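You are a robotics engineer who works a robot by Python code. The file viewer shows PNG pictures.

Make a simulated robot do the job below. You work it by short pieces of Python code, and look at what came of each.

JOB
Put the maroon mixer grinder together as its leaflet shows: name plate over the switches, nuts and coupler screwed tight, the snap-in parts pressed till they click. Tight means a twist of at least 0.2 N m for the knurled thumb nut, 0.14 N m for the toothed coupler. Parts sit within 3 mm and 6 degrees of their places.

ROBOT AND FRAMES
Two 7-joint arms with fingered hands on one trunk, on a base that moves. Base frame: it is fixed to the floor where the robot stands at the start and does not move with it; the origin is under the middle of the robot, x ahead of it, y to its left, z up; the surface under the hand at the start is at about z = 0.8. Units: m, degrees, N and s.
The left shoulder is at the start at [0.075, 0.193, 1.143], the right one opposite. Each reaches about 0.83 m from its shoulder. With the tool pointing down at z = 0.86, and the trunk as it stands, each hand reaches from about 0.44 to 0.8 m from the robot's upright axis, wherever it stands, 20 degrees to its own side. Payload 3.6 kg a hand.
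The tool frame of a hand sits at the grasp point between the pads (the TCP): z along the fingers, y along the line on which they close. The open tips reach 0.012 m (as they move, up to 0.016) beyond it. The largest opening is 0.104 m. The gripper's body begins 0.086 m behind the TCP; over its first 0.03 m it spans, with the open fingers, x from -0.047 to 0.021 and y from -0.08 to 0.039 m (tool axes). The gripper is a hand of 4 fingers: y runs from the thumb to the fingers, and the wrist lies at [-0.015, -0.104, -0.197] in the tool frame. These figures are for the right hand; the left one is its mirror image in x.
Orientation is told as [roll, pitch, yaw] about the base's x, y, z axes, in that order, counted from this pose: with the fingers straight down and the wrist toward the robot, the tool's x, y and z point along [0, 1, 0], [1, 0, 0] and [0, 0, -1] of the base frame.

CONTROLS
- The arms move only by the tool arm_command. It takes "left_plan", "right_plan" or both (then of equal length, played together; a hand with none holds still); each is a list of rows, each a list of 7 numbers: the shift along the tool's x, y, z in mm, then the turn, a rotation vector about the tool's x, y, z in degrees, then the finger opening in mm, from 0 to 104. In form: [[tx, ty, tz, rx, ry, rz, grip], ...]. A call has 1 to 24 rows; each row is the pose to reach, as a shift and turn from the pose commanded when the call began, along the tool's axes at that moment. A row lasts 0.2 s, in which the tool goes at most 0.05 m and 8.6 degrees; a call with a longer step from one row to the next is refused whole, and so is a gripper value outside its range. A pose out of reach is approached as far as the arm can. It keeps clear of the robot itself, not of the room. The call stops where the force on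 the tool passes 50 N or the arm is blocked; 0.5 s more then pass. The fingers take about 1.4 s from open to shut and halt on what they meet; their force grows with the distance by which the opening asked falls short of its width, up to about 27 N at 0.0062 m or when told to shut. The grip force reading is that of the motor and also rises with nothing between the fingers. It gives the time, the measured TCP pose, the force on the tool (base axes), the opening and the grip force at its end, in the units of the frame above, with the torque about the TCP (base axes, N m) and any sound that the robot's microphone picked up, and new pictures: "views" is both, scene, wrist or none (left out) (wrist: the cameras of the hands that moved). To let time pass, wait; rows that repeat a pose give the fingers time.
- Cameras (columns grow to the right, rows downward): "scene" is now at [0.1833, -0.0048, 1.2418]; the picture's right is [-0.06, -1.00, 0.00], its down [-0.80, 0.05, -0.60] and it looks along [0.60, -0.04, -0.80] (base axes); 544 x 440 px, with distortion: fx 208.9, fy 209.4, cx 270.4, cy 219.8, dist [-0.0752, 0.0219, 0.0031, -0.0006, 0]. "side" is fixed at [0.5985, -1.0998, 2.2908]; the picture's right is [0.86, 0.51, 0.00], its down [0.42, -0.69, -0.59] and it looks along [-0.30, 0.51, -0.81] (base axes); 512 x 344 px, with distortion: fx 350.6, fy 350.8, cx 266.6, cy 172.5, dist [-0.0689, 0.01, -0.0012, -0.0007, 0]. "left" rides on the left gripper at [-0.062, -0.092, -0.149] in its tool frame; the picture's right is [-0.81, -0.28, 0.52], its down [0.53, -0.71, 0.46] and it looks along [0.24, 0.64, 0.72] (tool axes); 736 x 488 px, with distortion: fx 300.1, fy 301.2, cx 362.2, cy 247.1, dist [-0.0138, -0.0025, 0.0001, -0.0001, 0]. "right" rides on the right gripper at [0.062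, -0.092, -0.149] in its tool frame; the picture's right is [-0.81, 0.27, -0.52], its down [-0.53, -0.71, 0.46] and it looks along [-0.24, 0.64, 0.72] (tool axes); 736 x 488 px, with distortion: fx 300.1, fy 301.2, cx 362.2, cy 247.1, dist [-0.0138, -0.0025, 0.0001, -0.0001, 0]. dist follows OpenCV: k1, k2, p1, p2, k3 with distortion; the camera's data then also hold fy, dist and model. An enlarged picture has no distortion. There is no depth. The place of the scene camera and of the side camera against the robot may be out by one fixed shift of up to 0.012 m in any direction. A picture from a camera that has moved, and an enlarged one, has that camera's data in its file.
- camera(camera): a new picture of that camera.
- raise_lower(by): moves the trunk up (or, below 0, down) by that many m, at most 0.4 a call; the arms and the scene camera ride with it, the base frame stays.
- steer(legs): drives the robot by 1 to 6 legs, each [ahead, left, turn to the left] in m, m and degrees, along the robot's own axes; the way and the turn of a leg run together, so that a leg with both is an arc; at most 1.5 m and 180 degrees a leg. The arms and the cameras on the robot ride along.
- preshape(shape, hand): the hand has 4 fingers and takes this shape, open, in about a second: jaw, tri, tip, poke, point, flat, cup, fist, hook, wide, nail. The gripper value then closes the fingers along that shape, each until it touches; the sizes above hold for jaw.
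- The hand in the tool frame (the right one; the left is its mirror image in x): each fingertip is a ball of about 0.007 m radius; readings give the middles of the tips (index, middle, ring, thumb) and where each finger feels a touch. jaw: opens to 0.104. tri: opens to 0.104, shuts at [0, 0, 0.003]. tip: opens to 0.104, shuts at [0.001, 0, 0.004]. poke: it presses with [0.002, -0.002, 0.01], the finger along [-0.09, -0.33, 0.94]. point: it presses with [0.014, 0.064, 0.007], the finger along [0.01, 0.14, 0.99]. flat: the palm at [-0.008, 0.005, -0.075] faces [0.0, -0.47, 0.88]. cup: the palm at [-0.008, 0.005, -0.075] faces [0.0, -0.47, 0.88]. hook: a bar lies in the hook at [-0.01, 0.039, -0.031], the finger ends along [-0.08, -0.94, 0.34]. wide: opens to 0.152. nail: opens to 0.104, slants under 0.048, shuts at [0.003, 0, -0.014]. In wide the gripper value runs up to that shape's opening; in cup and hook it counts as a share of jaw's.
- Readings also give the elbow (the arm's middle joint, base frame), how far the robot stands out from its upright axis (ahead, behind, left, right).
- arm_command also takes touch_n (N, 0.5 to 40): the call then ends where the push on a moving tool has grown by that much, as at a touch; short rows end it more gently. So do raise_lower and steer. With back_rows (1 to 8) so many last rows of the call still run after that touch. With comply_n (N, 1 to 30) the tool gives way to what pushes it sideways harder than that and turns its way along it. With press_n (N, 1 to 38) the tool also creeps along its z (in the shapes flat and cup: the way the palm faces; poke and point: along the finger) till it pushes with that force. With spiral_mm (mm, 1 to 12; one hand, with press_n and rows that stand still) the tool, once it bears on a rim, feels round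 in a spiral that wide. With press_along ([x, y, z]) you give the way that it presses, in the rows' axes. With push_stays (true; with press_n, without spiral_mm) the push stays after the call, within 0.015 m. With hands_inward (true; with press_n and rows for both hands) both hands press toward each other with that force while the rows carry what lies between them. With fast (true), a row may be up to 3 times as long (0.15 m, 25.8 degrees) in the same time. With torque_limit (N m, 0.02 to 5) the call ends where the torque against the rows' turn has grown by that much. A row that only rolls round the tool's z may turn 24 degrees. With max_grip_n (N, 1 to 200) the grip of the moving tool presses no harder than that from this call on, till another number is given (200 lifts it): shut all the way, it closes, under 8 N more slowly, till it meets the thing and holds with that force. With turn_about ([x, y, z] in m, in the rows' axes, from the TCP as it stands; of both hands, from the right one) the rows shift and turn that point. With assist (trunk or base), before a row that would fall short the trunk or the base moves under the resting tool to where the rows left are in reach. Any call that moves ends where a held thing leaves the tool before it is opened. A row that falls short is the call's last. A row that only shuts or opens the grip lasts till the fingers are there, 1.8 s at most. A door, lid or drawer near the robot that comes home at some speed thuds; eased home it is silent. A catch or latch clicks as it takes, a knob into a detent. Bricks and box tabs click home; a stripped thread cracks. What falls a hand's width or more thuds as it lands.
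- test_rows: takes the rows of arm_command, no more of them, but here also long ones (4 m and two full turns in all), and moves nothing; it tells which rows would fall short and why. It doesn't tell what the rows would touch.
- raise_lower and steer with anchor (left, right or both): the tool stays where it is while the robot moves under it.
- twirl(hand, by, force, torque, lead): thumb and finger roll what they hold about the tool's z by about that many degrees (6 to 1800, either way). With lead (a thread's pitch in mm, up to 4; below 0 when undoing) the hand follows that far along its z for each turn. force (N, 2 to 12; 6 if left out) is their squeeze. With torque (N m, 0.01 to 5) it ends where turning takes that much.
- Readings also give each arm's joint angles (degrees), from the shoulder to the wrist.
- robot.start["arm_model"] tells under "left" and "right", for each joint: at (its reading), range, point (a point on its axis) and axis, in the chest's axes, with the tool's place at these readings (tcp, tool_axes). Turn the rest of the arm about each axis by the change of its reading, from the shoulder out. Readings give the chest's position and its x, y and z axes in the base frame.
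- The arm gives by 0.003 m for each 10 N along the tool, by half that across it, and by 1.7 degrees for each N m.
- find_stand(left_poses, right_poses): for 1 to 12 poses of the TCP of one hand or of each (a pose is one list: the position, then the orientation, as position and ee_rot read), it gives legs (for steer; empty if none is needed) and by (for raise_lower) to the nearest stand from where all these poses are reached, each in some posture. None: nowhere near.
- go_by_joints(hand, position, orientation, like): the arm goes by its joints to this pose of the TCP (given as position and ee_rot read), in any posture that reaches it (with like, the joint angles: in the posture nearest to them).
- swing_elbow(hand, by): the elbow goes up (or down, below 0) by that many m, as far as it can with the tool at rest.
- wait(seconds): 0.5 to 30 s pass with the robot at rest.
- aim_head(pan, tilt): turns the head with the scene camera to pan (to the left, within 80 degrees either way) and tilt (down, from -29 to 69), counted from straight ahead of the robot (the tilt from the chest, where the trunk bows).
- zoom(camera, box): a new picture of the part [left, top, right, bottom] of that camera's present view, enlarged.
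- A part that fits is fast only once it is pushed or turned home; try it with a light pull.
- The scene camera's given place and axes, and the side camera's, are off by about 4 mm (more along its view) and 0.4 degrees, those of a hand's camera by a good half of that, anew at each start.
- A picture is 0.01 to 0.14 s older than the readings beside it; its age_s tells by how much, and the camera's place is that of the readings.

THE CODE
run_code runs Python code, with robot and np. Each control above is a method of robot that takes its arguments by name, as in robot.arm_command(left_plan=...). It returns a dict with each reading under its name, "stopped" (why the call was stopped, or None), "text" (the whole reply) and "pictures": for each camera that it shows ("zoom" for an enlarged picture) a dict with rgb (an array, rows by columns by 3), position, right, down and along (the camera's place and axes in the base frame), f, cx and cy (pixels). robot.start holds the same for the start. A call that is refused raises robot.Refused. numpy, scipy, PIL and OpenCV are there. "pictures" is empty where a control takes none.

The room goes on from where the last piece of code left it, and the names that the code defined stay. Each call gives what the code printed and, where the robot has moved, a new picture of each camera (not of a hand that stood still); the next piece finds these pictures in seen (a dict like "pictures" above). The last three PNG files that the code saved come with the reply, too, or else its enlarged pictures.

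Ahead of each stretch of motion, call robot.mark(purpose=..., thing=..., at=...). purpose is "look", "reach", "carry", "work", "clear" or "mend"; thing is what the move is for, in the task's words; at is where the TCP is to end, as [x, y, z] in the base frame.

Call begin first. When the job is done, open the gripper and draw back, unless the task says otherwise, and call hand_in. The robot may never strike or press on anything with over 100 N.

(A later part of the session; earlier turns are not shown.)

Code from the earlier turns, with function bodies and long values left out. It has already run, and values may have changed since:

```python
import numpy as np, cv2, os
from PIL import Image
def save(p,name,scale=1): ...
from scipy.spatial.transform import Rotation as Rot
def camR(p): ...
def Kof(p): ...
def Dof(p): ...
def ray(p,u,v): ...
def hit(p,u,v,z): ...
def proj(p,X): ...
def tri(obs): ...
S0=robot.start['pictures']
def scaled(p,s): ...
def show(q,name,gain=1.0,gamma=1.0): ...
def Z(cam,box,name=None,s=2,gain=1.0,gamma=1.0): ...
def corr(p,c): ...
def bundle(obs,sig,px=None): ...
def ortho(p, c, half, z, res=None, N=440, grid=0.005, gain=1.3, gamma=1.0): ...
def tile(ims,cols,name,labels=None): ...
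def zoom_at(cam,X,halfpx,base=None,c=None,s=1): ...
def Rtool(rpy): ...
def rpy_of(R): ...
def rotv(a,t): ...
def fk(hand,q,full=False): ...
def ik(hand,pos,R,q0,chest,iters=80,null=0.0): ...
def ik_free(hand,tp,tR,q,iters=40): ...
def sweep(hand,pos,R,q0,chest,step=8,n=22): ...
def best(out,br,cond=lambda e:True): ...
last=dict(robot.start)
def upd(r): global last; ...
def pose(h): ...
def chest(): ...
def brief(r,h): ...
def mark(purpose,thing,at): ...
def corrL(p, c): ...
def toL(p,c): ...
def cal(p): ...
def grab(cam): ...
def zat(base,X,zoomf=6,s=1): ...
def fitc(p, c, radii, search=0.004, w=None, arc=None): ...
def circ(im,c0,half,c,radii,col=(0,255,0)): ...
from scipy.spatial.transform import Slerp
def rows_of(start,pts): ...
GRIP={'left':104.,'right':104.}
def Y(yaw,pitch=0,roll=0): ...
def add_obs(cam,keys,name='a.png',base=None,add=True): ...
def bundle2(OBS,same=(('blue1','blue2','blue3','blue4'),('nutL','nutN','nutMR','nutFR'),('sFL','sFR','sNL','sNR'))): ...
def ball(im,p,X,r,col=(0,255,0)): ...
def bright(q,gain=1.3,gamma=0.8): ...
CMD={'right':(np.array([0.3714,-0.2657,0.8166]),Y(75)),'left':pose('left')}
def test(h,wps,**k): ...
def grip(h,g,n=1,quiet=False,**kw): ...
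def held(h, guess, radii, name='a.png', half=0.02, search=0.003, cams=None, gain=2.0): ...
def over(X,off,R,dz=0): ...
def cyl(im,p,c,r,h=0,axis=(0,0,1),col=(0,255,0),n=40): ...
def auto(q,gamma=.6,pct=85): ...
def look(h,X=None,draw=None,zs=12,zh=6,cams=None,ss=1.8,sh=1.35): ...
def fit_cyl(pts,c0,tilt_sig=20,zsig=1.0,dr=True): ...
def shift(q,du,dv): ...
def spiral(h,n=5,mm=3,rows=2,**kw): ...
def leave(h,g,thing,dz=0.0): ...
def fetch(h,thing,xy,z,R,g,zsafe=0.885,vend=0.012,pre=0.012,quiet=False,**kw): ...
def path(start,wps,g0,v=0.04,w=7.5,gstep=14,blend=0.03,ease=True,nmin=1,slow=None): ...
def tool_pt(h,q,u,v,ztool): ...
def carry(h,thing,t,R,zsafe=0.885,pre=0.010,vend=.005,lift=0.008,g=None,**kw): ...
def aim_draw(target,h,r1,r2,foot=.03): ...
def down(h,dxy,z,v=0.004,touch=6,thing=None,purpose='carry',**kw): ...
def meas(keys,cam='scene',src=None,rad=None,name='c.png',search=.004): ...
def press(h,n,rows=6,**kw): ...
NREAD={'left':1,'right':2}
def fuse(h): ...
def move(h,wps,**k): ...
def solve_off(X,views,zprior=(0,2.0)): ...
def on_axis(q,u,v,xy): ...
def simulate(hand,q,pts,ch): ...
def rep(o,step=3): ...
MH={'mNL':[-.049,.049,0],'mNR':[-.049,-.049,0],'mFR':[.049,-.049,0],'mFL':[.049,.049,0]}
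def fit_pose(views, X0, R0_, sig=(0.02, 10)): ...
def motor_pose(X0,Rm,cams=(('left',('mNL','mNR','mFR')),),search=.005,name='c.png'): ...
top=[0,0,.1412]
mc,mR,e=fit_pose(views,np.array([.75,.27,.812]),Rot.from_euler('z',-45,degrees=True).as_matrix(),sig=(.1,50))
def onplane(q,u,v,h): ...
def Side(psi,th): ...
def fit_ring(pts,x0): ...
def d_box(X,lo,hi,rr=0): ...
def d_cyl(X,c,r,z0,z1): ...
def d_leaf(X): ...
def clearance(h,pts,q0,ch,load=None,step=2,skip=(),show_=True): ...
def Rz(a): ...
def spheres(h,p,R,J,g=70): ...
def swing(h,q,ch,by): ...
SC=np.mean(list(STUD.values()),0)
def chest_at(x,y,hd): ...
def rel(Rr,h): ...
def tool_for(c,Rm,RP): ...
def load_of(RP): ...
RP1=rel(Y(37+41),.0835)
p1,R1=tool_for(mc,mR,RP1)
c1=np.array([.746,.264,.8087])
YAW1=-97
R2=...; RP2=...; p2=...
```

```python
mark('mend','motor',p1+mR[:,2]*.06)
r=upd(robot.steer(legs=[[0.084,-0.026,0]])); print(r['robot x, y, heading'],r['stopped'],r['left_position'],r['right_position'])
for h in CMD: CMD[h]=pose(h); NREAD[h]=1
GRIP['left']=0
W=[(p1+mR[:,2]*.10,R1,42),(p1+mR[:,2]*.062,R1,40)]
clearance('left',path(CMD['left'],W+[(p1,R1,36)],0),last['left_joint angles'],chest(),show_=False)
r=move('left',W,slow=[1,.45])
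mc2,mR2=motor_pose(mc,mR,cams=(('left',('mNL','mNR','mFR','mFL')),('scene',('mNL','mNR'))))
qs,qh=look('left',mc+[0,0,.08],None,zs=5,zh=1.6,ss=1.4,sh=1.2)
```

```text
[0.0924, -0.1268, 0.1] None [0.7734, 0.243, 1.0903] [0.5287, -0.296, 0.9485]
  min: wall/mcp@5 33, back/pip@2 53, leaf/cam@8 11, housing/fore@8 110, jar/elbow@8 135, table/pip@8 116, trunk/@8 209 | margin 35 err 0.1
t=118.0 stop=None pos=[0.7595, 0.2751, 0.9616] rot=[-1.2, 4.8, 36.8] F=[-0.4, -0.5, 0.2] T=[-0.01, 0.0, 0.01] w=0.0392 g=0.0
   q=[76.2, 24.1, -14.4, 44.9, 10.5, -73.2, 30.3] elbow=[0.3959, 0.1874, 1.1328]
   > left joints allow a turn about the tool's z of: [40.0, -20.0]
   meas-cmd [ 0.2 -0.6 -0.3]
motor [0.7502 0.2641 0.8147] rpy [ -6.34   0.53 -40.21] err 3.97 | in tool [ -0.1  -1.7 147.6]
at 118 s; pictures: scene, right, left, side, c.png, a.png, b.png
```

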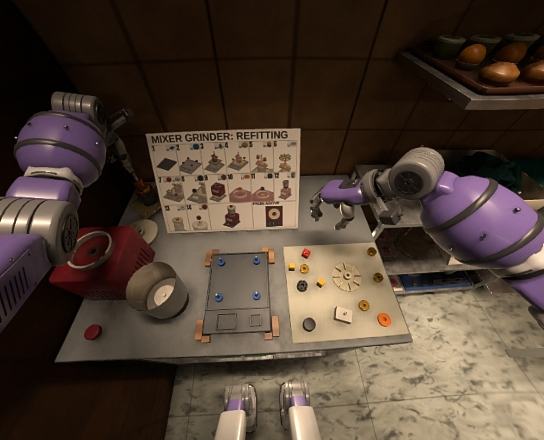

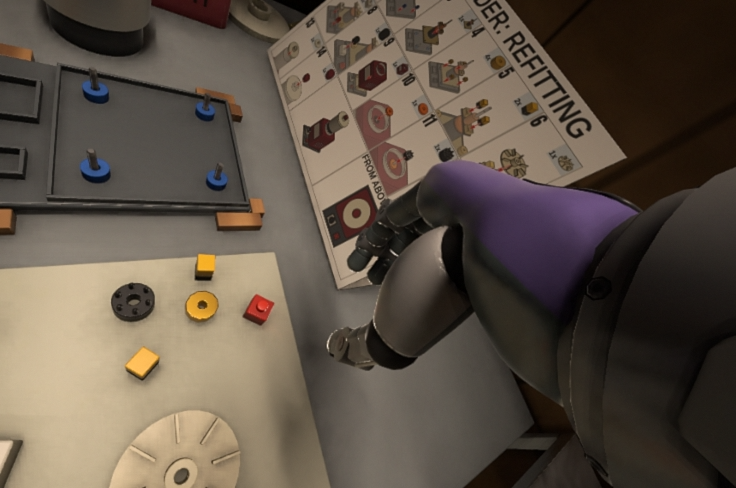

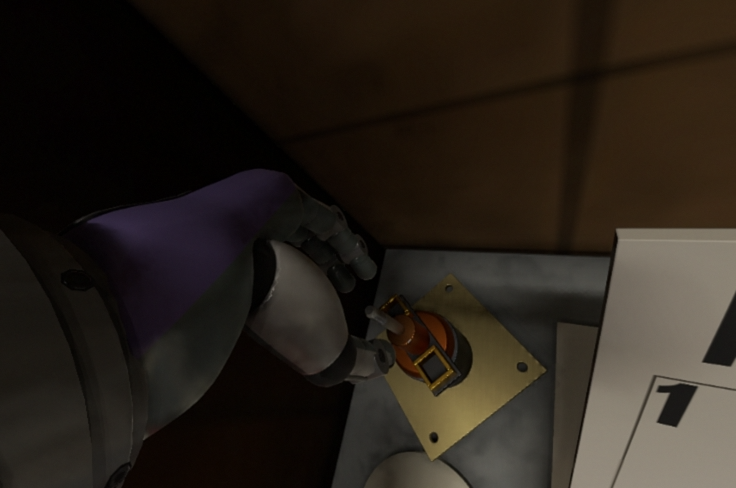

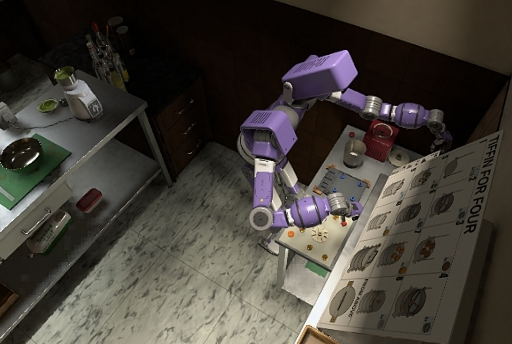

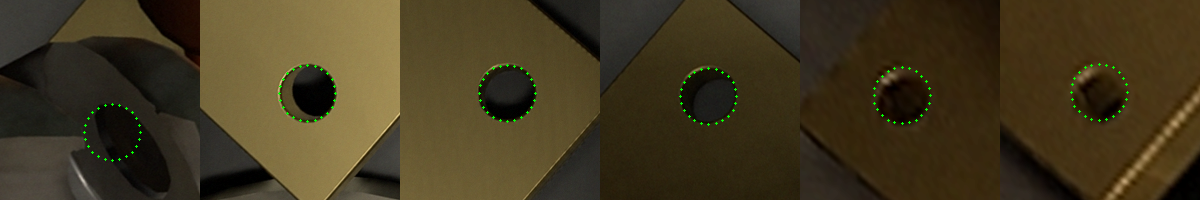

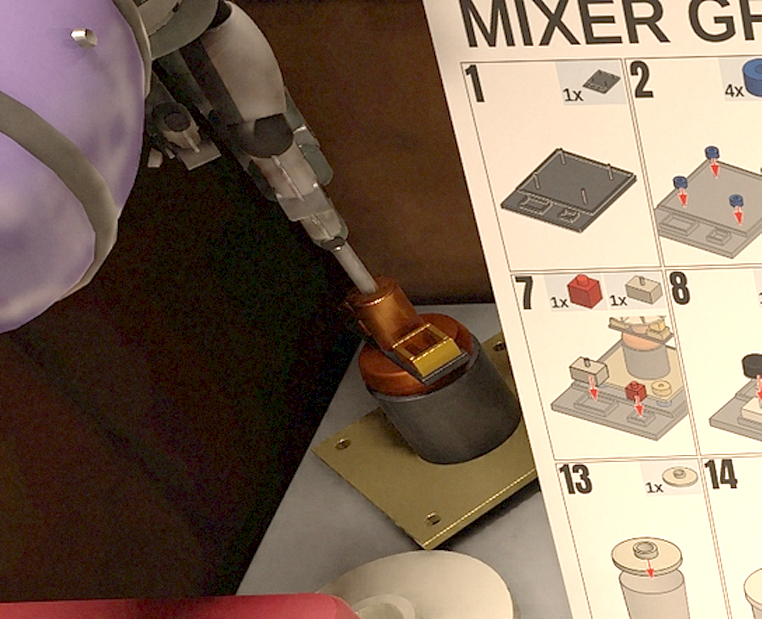

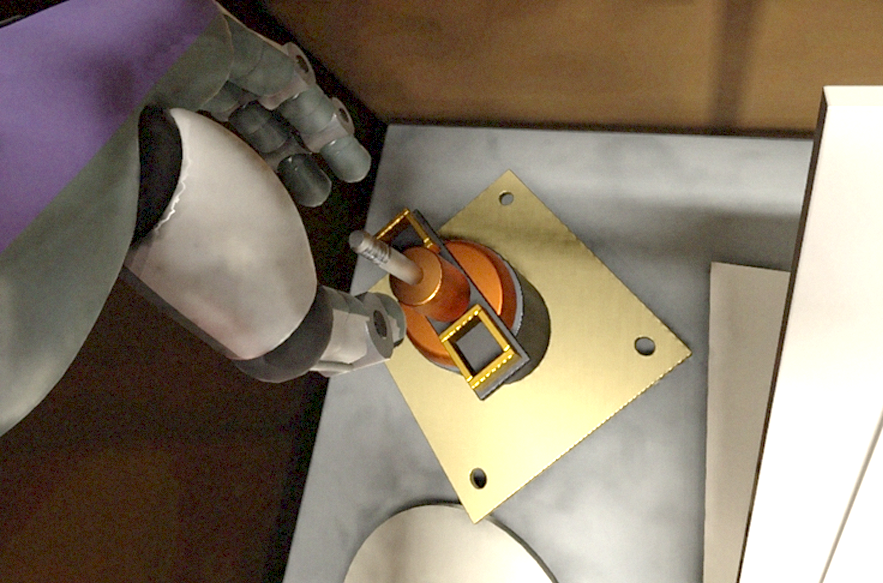

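```python
mc2,mR2=motor_pose(mc,mR,cams=(('left',('mNR','mFR','mFL')),),name=None)
p,R=pose('left'); X=tool_pt('left',qh,358,240,0)*0
com=hit(qh,416,276,(mc2+mR2@[0,0,.0956])[2]); print('comm top',com,'model',mc+mR@[0,0,.0956],'tool',R.T@(com-p))
off=R.T@(com-p); c,Rc=CMD['left']
t=c+Rc@(off-np.array([-.0012,.001,-.0078]))
print(t,p1)
mark('mend','motor',t)
r=move('left',[(t+Rc@[0,0,-.02],Rc,37)],v=.016,quiet=True,ease=False)
r=move('left',[(t,Rc,36)],v=.005,touch_n=3,ease=False)
if not r['stopped']: r=grip('left',0,max_grip_n=200,n=7)
qs,qh=look('left',t-[0,0,.005],None,zs=9,zh=3.5,ss=1.2,sh=1.2)
```

```text
motor [0.7514 0.2643 0.8129] rpy [ -5.64   0.25 -40.99] err 0.0 | in tool [ -0.7  -0.4 149.3]
comm top [0.7573 0.2705 0.9081] model [0.7562 0.272  0.9087] tool [-0.0013  0.      0.0537]
[0.7552 0.2706 0.9005] [0.7557 0.2714 0.9002]
t=120.9 stop=None pos=[0.7548, 0.271, 0.9004] rot=[-1.2, 4.8, 36.8] F=[-0.3, -0.6, -0.5] T=[-0.01, -0.01, -0.01] w=0.0367 g=0.1
   q=[72.9, 22.3, -14.5, 39.0, 9.4, -64.5, 31.7] elbow=[0.3881, 0.1755, 1.1164]
   > left joints allow a turn about the tool's z of: [40.0, -20.0]
   meas-cmd [-0.4  0.4 -0.1]
t=123.5 stop=None pos=[0.7539, 0.2729, 0.9008] rot=[-1.0, 4.6, 36.8] F=[-3.6, 0.6, 0.8] T=[0.08, -0.09, 0.01] w=0.0123 g=26.6
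   q=[72.6, 22.4, -14.5, 39.5, 9.2, -64.5, 31.9] elbow=[0.39, 0.1792, 1.1148]
   > left_touch: [[-0.0068, 0.0133, 0.0038], [0.006, 0.0075, 0.0079], -, [-0.0015, -0.0097, 0.0032]]
   > left joints allow a turn about the tool's z of: [40.0, -20.0]
   tips [[-0.0082, 0.017, 0.0037], [0.01, 0.0097, 0.0027], [0.0249, -0.0058, -0.0647], [-0.0001, -0.0149, 0.0029]]
at 124 s; pictures: scene, left, side, a.png, b.png
```

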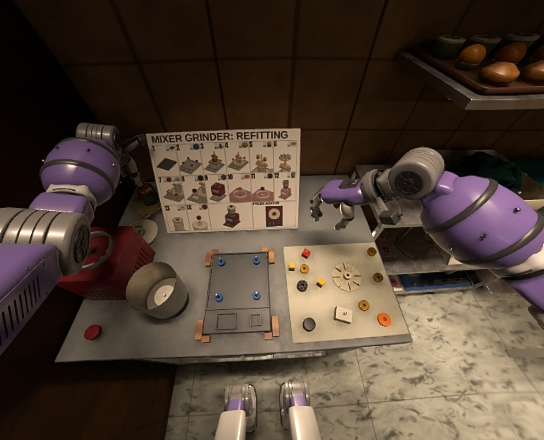

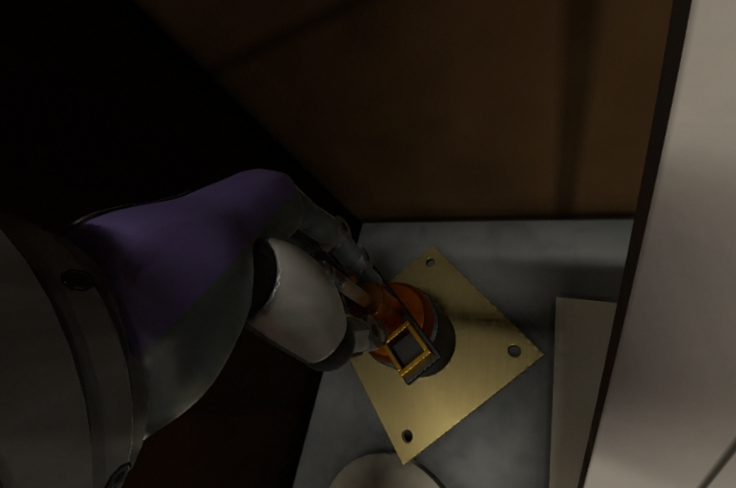

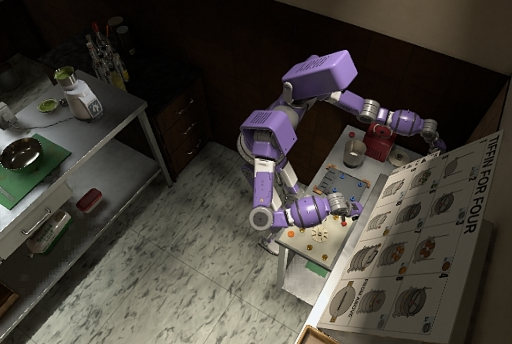

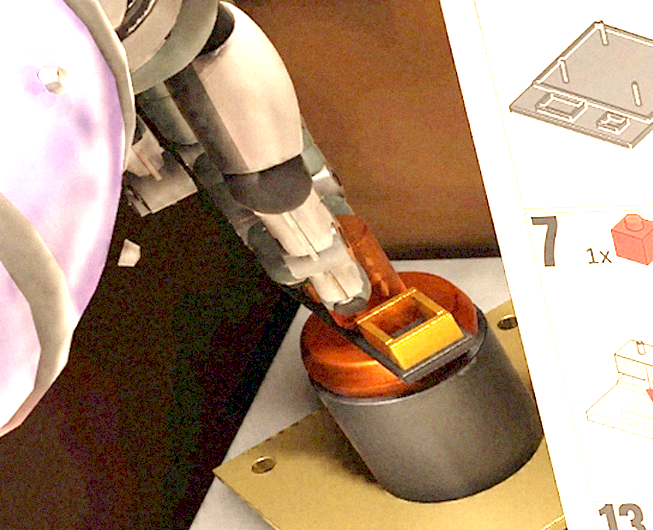

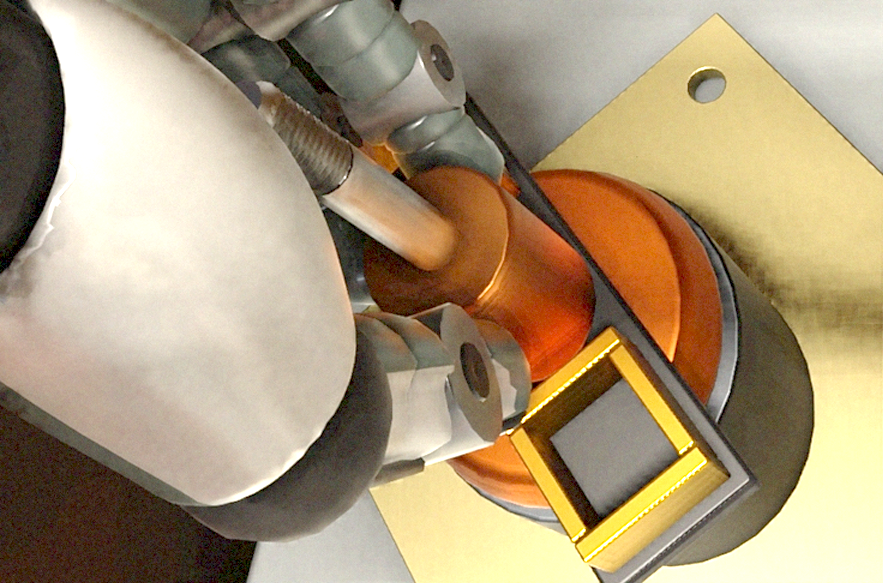

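```python
c,Rc=CMD['left']; RP1=(mR.T@Rc,mR.T@(c-mc))
mark('mend','motor',tool_for(c1,Rz(YAW1),RP1)[0])
W=[tool_for(mc+[0,0,.008],mR,RP1)+(0,),tool_for([.759,.264,.8235],Rz(-45),RP1)+(0,)]
r=move('left',W,v=.003,w=2,blend=.003)
print(r['left_fingertips'])
mcN,mRN=motor_pose(np.array([.759,.264,.818]),Rz(-45),cams=(('left',('mNR','mFR','mFL')),),search=.008)
```

```text
t=125.6 stop=None pos=[0.7608, 0.2666, 0.92] rot=[-0.4, -0.4, 33.1] F=[1.3, 2.6, -1.3] T=[-0.03, -0.03, 0.0] w=0.0116 g=27.0
   q=[68.2, 23.8, -15.0, 49.9, 8.6, -65.4, 31.3] elbow=[0.3745, 0.1863, 1.1001]
   > left joints allow a turn about the tool's z of: [50.0, -30.0]
   meas-cmd [2.5 3.3 9.2]
[[-0.0054, 0.0054, -0.0003], [0.0093, 0.0067, 0.001], [0.0242, -0.004, -0.0664], [0.0012, 0.0004, -0.0032]]
motor [0.7568 0.256  0.8262] rpy [ 20.43  -5.91 -50.71] err 1.33 | in tool [-6.  -9.8 93.8]
at 126 s; pictures: scene, left, side, c.png
```

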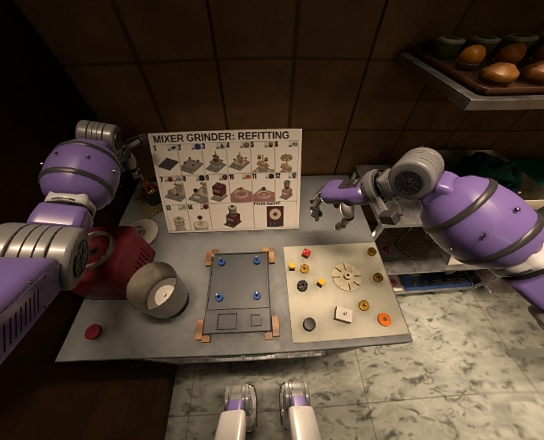

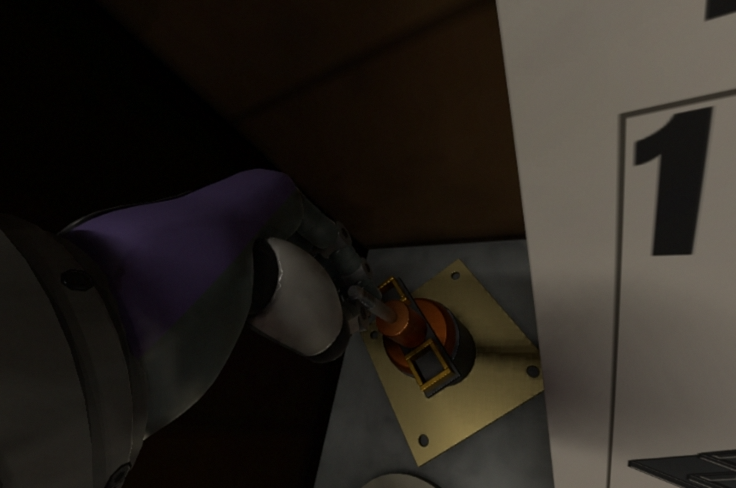

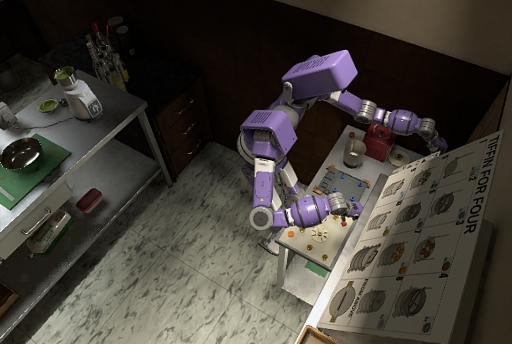

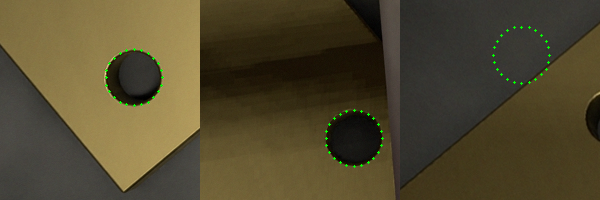

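```python
bl=grab('left'); bs=grab('scene')
qh=cal(scaled(zat(bl,[.76,.26,.85],2.2),1.45)); show(qh,'a.png',2.4,.7)
qs=cal(scaled(zat(bs,[.76,.26,.88],6),1.8)); show(qs,'b.png',2.2,.7)
print('leaf corner',hit(cal(bs),148.5,133.5,1.068))
# finger joints when fully open
q0=cal(scaled(dict(S0['right'],cam='right'),1.5)); p_=np.array(robot.start['right_position']); R_=Rtool(robot.start['right_ee_rot'])
def on_x(q,u,v,x,p_,R_):
    d=R_.T@ray(q,u,v); o=R_.T@(q['position']-p_); return o+d*(x-o[0])/d[0]
print('thumb knuckle, open',on_x(q0,492,567,.0088,p_,R_),'index dip',on_x(q0,563,333,.015,p_,R_),'pip',on_x(q0,590,302,.015,p_,R_))
ch=chest()
for th in(0,15,24):
    for nme,pos in(('place',[.444,-.065,.885]),('hover',[.444,-.065,.93]),('high',[.52,.05,1.03])):
        s=sweep('left',pos,Side(-180,th),last['left_joint angles'],ch,step=5,n=30); b=best(s,-1,lambda e:e[1]<.29 and e[0]>.12)
        print(th,nme,(round(b[0]),np.round(b[1]),np.round(b[2],2)) if b else None)
```

```text
leaf corner [0.7582 0.1648 1.068 ]
thumb knuckle, open [ 0.0088 -0.0565 -0.0223] index dip [ 0.015   0.0372 -0.0266] pip [ 0.015   0.042  -0.0438]
0 place (29, array([ 84.,  50., -97., 115.,  84., -41., -31.]), array([0.34, 0.29, 1.17]))
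0 hover (24, array([ 105.,   49., -114.,  120.,   92.,  -34.,  -28.]), array([0.36, 0.29, 1.24]))
0 high (23, array([ 60.,  47., -30., 105.,  92., -92., -47.]), array([0.3 , 0.29, 1.11]))
15 place (42, array([ 71.,  44., -77., 102.,  97., -61., -39.]), array([0.33, 0.26, 1.12]))
15 hover (37, array([ 78.,  46., -79., 107., 100., -62., -35.]), array([0.34, 0.27, 1.15]))
15 high (23, array([ 75.,  48., -50.,  91., 107., -92., -46.]), array([0.33, 0.29, 1.16]))
24 place (50, array([ 78.,  41., -85.,  94., 110., -63., -43.]), array([0.36, 0.25, 1.14]))
24 hover (45, array([ 77.,  42., -77.,  99., 108., -69., -37.]), array([0.35, 0.26, 1.14]))
24 high (33, array([103.,  49., -93.,  82., 131., -82., -55.]), array([0.36, 0.29, 1.24]))
at 126 s; pictures: a.png, b.png
```

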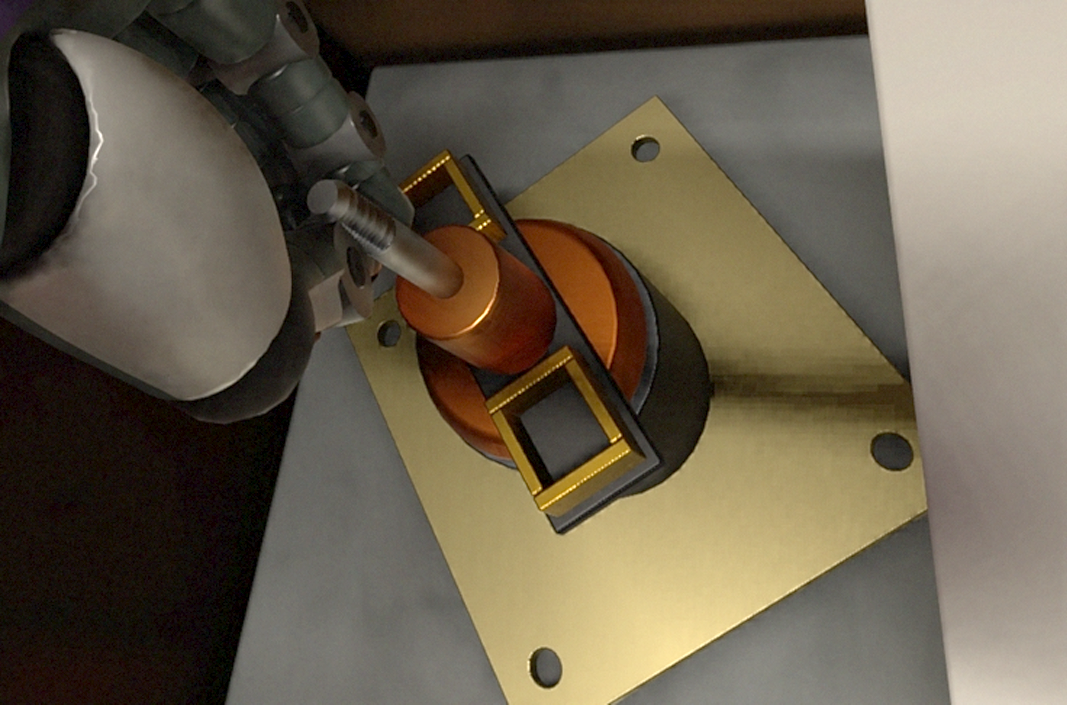

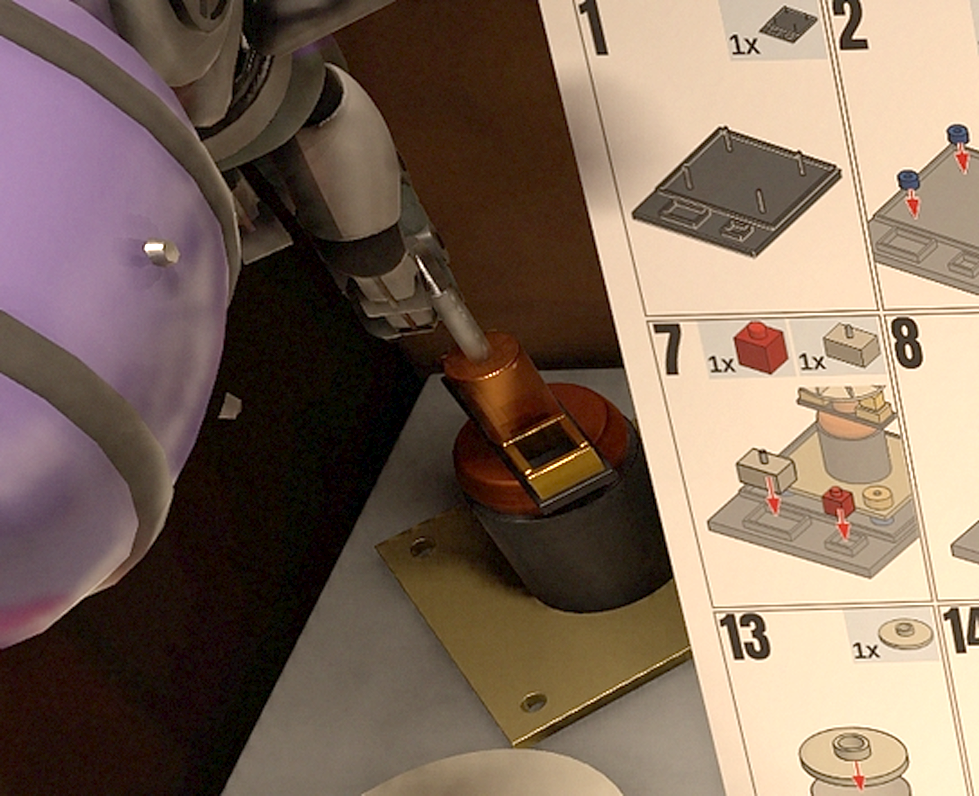

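```python
views=[(qh,389,333,MH['mNL']),(qh,545,667,MH['mNR']),(qh,891,451,MH['mFR']),(qh,645,149,MH['mFL']),(qh,322,197,top),(qs,421,547,MH['mNL']),(qs,533,703,MH['mNR'])]
mc,mR,e=fit_pose(views,np.array([.76,.26,.8087]),Rz(-50),sig=(.1,50))
print(mc,Rot.from_matrix(mR).as_euler('xyz',degrees=True),e)
for sx,sy in((-1,-1),(-1,1),(1,1),(1,-1)): print(mc+mR@[sx*.062,sy*.062,-.004])
for n,uv,h in[('bar top corner',(552,521),.065),('bar top corner2',(656,458),.065),('sock',(541,509),.075),('sock2',(629,448),.075),('sock in',(487,400),.075),('far sock',(447,151),.075),('far bar',(469,156),.065)]: print(n,onplane(qh,*uv,h))
br=cal(grab('right'))
q=cal(scaled(zat(grab('right'),[.68,-.03,.93],1.5),1.4)); im=bright(q)
for X in([.61,.176,.806],[.61,-.247,.806],[.7575,-.2464,1.0677]): ball(im,q,np.array(X),.004)
Image.fromarray(im).save('a.png'); print(last['chest position'],last['trunk travel left (down, up)'])
```

```text
[0.7611 0.2573 0.8063] [  0.0451   0.0264 -50.1337] 0.93
[0.6737 0.2651 0.8023]
[0.7689 0.3446 0.8024]
[0.8484 0.2494 0.8023]
[0.7532 0.1699 0.8022]
bar top corner [-11.9 -39.6  65. ]
bar top corner2 [ 12.4 -40.3  65. ]
sock [-10.  -39.4  75. ]
sock2 [ 10.6 -39.   75. ]
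sock in [ -9.5 -16.4  75. ]
far sock [10.7 39.3 75. ]
far bar [13.  41.1 65. ]
[0.1153, -0.124, 1.2679] [-0.486, 0.051]
at 126 s; pictures: a.png
```

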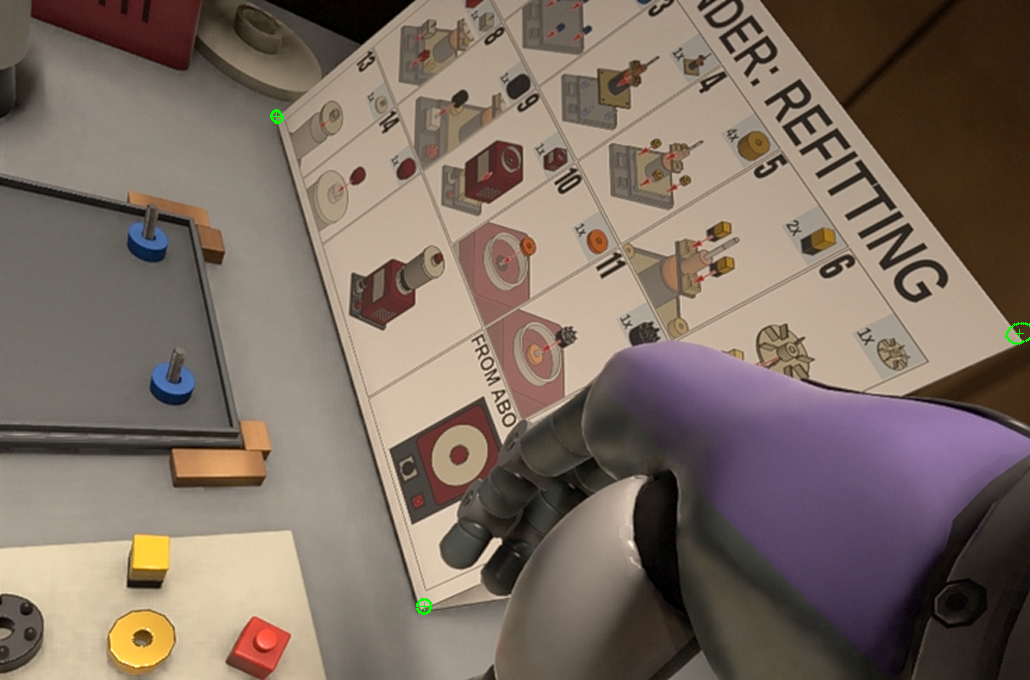

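```python
def path(start,wps,g0,v=0.04,w=7.5,gstep=14,blend=0.03,ease=True,nmin=1,slow=None):
    K=[(np.array(start[0],float),start[1],g0)]+[(np.array(p,float),R,g) for p,R,g in wps]
    slow=slow or [1]*len(wps)
    L=[max(np.linalg.norm(b[0]-a[0])/(v*s),np.degrees(Rot.from_matrix(b[1]@a[1].T).magnitude())/w,abs(b[2]-a[2])/gstep,1e-6) for a,b,s in zip(K,K[1:],slow)]
    S=np.concatenate([[0],np.cumsum(L)]); sl=Slerp(S,Rot.from_matrix([k[1] for k in K]))
    PP=np.array([k[0] for k in K]); G=np.array([k[2] for k in K],float)
    def lin(s): return np.array([np.interp(s,S,PP[:,i]) for i in range(3)])
    def at(s):
        for i in range(1,len(K)-1):
            da=np.linalg.norm(PP[i]-PP[i-1]); db=np.linalg.norm(PP[i+1]-PP[i])
            ha=L[i-1]*min(.5,blend/max(da,1e-9)); hb=L[i]*min(.5,blend/max(db,1e-9))
            if S[i]-ha<s<S[i]+hb:
                t=(s-S[i]+ha)/(2*ha) if s<S[i] else .5+(s-S[i])/(2*hb)
                return (1-t)**2*lin(S[i]-ha)+2*t*(1-t)*PP[i]+t*t*lin(S[i]+hb)
        return lin(s)
    tot=S[-1]
    if ease is True or ease is False:
        n=max(nmin,int(np.ceil(tot+(1.6 if ease and tot>1 else 0)))); wt=np.ones(n)
        if ease and n>=3:
            wt[0]=.55; wt[-1]=.35
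            if n>=5: wt[-2]=.75
    else:   # ease = rows of ramp at each end
        n=max(nmin,int(np.ceil(tot+ease))); i=np.arange(n)+.5; wt=np.minimum(1,np.minimum(i,n-i)/ease)
    ss=np.cumsum(wt)/wt.sum()*tot; ss[-1]=tot
    return [(at(s),sl(min(s,tot)).as_matrix(),float(np.interp(s,S,G))) for s in ss]
mc[2]=.8083; mR=Rz(-50.1)
RP3=rel(Side(0,20),.0615); RP3=(RP3[0],RP3[1]+[.0005,0,0]); p3,R3=tool_for(mc,mR,RP3); print(p3,rpy_of(R3))
pm,Rm_=pose('left'); CMD['left']=(pm-[.001,.002,.004],Rm_); ch=chest()
Wa=[(pm+[0,0,.055],Rm_,50),(p3+[0,0,.085],R3,100),(p3+[0,0,.03],R3,100),(p3,R3,98)]
o=clearance('left',path(CMD['left'],Wa,30),last['left_joint angles'],ch,step=3)
def TW(L,RP=RP3,g=0): return [tool_for(c,Rz(a),RP)+(g,) for c,a in L]
Wb=TW([(mc+[0,.003,.012],-50),([.757,.271,.86],-55),([.745,.271,.975],-66)],g=80)
o=clearance('left',path((p3,R3),Wb,80,v=.012,ease=4),o[-1][0],ch,load_of(RP3),step=6); qtop=o[-1][0]
Wc=TW([([.615,.258,.975],-72),([.575,.13,.975],-105),([.53,0,.945],-150),([*SC[:2],.89],-180)],g=80)
for sw in(0,.03,.06):
    q=swing('left',qtop,ch,sw) if sw else qtop
    pts=path(Wb[-1][:2],Wc,80,v=.028,w=7,ease=4,blend=.05); print(len(pts))
    o=clearance('left',pts+path(Wc[-1][:2],TW([([*SC[:2],.833],-180)],g=80),80),q,ch,load_of(RP3),step=3,show_=(sw==0))
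    print(np.round(o[-1][0]),o[-1][3][3])
```

```text
[0.7606 0.2578 0.8731] [-20.    0.   39.9]
0 [0.76  0.265 0.937] [ 69  24 -15  52   9 -68  31] e0 m47 elb [0.38 0.19 1.1 ] leaf/cam 37
3 [0.761 0.262 0.966] [ 66  26  -9  60  13 -70  35] e0 m45 elb [0.37 0.2  1.1 ] wall/mcp 43
6 [0.761 0.258 0.915] [ 60  24  -4  58  17 -60  38] e0 m47 elb [0.35 0.2  1.07] wall/mcp 40
8 [0.761 0.258 0.873] [ 59  23  -5  51  16 -52  37] e0 m46 elb [0.35 0.19 1.06] leaf/cam 33
  min: wall/mcp@5 39, back/tip@5 48, leaf/cam@8 33, housing/fore@8 52, jar/elbow@8 85, table/ringf@8 85, trunk/@8 194 | margin 43 err 0.0
0 [0.761 0.258 0.874] [ 59  23  -5  51  16 -52  37] e0 m46 elb [0.35 0.19 1.06] back/load 18
6 [0.756 0.27  0.93 ] [ 61  27  -4  58  24 -61  30] e0 m50 elb [0.34 0.21 1.08] wall/load 10
12 [0.749 0.272 0.995] [ 64  31  -3  63  30 -70  24] e0 m45 elb [0.35 0.23 1.1 ] wall/load 11
18 [0.745 0.272 1.04 ] [ 68  33  -3  65  34 -76  20] e0 m39 elb [0.36 0.24 1.11] wall/load 13
  min: wall/load@8 9, back/load@1 18, leaf/load@18 16, housing/fore@0 53, jar/elbow@0 85, table/ringf@0 86, trunk/@0 194 | margin 39 err 0.1
25
0 [0.741 0.271 1.04 ] [ 67  33  -3  66  34 -77  20] e0 m38 elb [0.35 0.24 1.11] wall/load 14
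3 [0.691 0.266 1.04 ] [ 56  36   2  82  39 -82  22] e0 m33 elb [0.31 0.25 1.08] wall/wrist 19
6 [0.621 0.246 1.04 ] [ 42  39  10 101  45 -88  24] e0 m27 elb [0.26 0.27 1.06] wall/fore 24
9 [0.59  0.178 1.04 ] [ 41  38   8 106  57 -91  14] e0 m24 elb [0.26 0.27 1.05] housing/load 23
12 [0.567 0.108 1.034] [ 43  36   2 107  65 -94   4] e0 m21 elb [0.27 0.25 1.05] housing/load 29
15 [0.547 0.049 1.021] [ 47  32  -6 105  72 -97  -7] e0 m18 elb [0.29 0.23 1.04] jar/load 45
18 [ 0.519 -0.004  1.002] [  50   27  -15  102   76 -101  -18] e0 m14 elb [0.31 0.21 1.04] jar/load 42
21 [ 0.466 -0.048  0.969] [  47   24  -23  104   78 -104  -28] e0 m11 elb [0.3  0.18 1.02] jar/load 51
24 [ 0.445 -0.065  0.955] [  47   22  -26  105   78 -105  -32] e0 m10 elb [0.3  0.17 1.02] jar/elbow 51
27 [ 0.445 -0.065  0.905] [  43   22  -28  100   74 -101  -39] e0 m14 elb [0.28 0.17 1.01] jar/elbow 52
28 [ 0.445 -0.065  0.898] [  42   22  -28   99   74 -100  -40] e0 m15 elb [0.28 0.17 1.01] jar/elbow 52
  min: wall/load@0 14, back/load@0 43, leaf/load@1 13, housing/load@8 21, jar/load@18 42, table/ringf@28 110, trunk/@28 153 | margin 10 err 0.1
[  42.   22.  -28.   99.   74. -100.  -40.] [0.2801 0.1738 1.005 ]
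25
  min: wall/elbow@7 -40, back/load@0 43, leaf/load@1 13, housing/load@8 21, jar/load@18 42, table/ringf@28 110, trunk/@28 187 | margin 25 err 0.1
[ 52.  33. -45.  99.  85. -86. -38.] [0.3028 0.2213 1.0462]
25
  min: wall/elbow@7 -59, back/load@0 43, leaf/load@1 13, housing/load@8 21, jar/load@18 42, table/ringf@28 110, trunk/@28 205 | margin 35 err 0.1
[ 60.  39. -59.  99.  93. -76. -38.] [0.3205 0.2438 1.0805]
at 126 s; pictures: none, as the robot has not moved
```

```python
mark('mend','motor',p3)
c,Rc=CMD['left']; GRIP['left']=0; NREAD['left']=1
r=move('left',[(c+Rc@[.006,0,-.008],Rc,0),(c+Rc@[.006,0,-.05],Rc,14),(p3+[0,0,.10],R3,100),(p3+[0,0,.035],R3,100)],slow=[.2,.6,1,.5],blend=.01,hold=1)
print(r['left_fingertips'])
mc2,mR2=motor_pose(mc,mR,cams=(('left',('mNR','mFR','mFL')),),search=.006)
qs,qh=look('left',mc+[0,0,.08],None,zs=5,zh=1.6,ss=1.4,sh=1.3)
```

```text
t=128.9 stop=None pos=[0.7601, 0.2582, 0.9047] rot=[-19.5, 0.2, 39.7] F=[0.0, 0.1, 0.0] T=[-0.02, 0.03, -0.03] w=0.0961 g=0.1
   q=[59.3, 23.9, -3.7, 56.9, 16.3, -58.6, 37.1] elbow=[0.3483, 0.1901, 1.0641]
   > left joints allow a turn about the tool's z of: [50.0, -50.0]
   meas-cmd [-0.5  0.4 -3.4]
[[-0.0089, 0.0568, 0.0026], [0.0087, 0.0576, 0.0042], [0.0251, -0.0068, -0.0557], [-0.0001, -0.0557, 0.0022]]
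motor [0.7598 0.2556 0.8082] rpy [  0.38   0.47 -50.17] err 0.0 | in tool [30.5 -1.5 91.6]
at 129 s; pictures: scene, left, side, c.png, a.png, b.png
```

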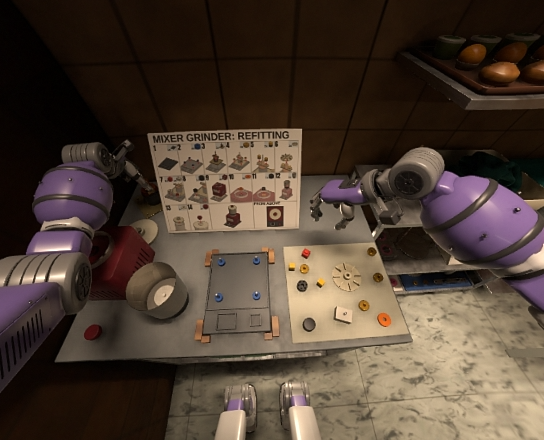

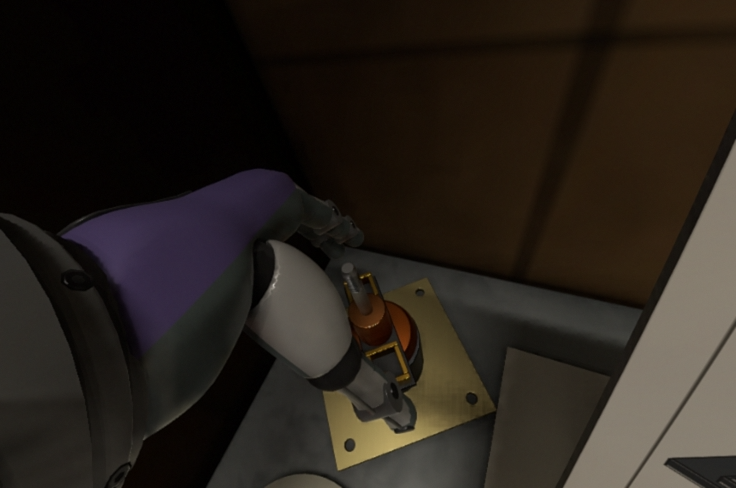

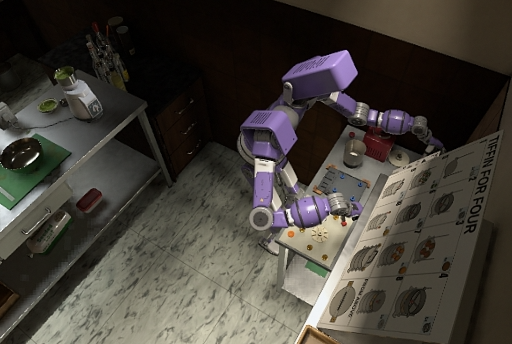

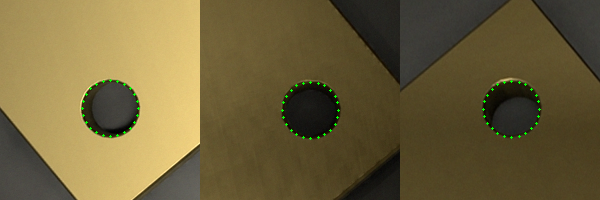

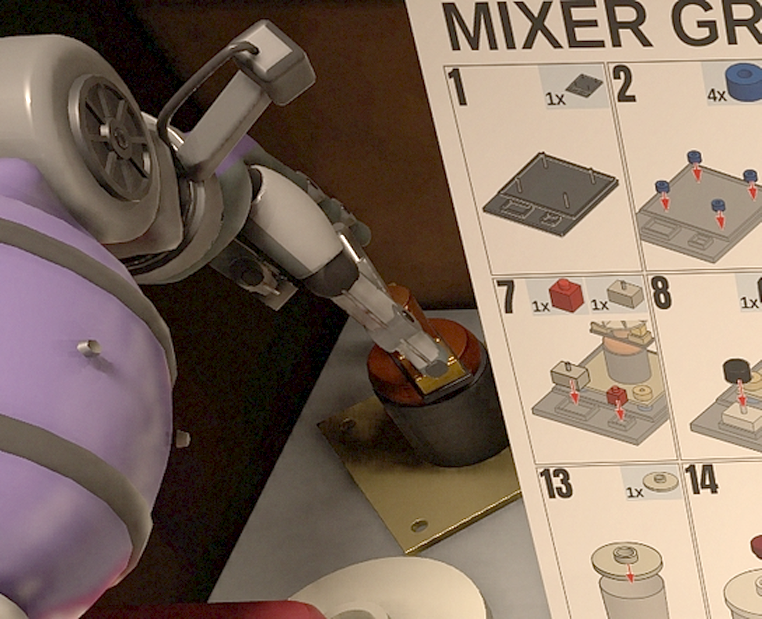

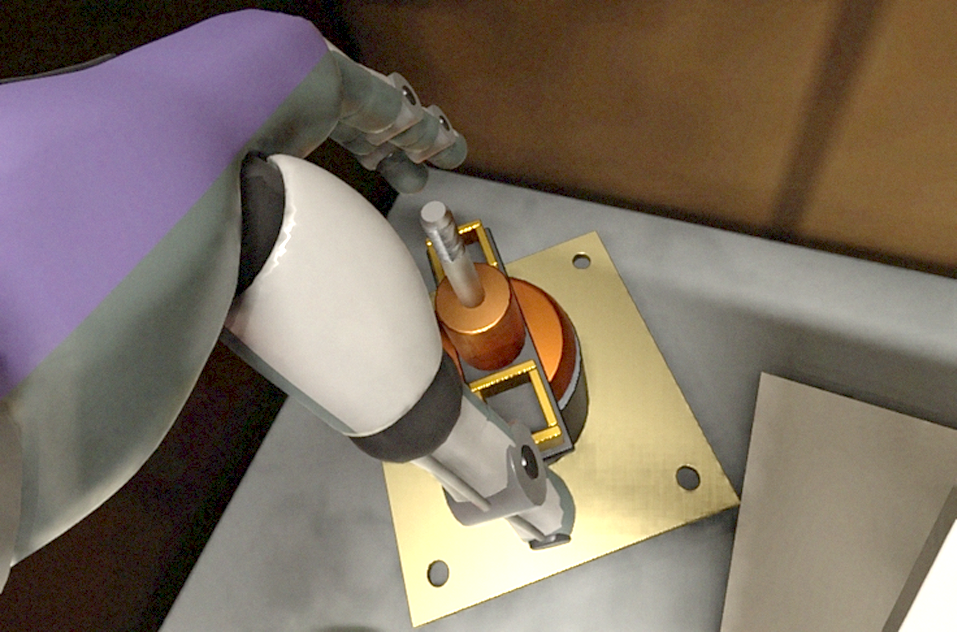

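```python
def servo(h,pt,Rt):
    # target seen in the frame of the present (noisy) reading -> target for my commanded pose
    p,R=pose(h); c,Rc=CMD[h]
    return c+(pt-p),Rot.from_rotvec(.7*Rot.from_matrix(Rt@R.T).as_rotvec()).as_matrix()@Rc if np.degrees(Rot.from_matrix(Rt@R.T).magnitude())<2 else Rt
t,Rt=servo('left',*tool_for(mc2,Rz(-50.17),RP3)); print(t,rpy_of(Rt))
mark('mend','motor',t)
r=move('left',[(t+[0,0,.022],Rt,98),(t,Rt,96)],v=.005,touch_n=3,ease=False,blend=.004)
mc2,mR2=motor_pose(mc2,mR2,cams=(('left',('mNR','mFR','mFL')),),search=.004,name=None)
p,R=pose('left'); print([np.round(mR2.T@(p+R@np.array(x)-mc2)*1000,1) for x in last['left_fingertips']])
qs,qh=look('left',mc+[0,0,.07],None,zs=8,zh=1.9,ss=1.4,sh=1.3)
```

```text
[0.7596 0.2559 0.8747] [-20.1001  -0.0397  39.8912]
t=130.8 stop=None pos=[0.7602, 0.2561, 0.872] rot=[-19.8, 0.0, 39.5] F=[0.3, 0.1, 0.3] T=[0.03, 0.0, 0.02] w=0.0934 g=0.0
   q=[58.6, 22.6, -3.8, 51.7, 15.9, -52.3, 36.5] elbow=[0.3463, 0.187, 1.0616]
   > left joints allow a turn about the tool's z of: [40.0, -40.0]
   meas-cmd [ 0.6  0.2 -2.7]
motor [0.7591 0.2566 0.8068] rpy [  0.34   0.49 -50.31] err 0.0 | in tool [23.1 -0.5 61. ]
[array([ 9.8, 55.7, 63.8]), array([-6.6, 55.7, 59.2]), array([-42.4,  -5.5, 108.8]), array([  1.5, -55. ,  63.7])]
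at 131 s; pictures: scene, left, side, a.png, b.png
```

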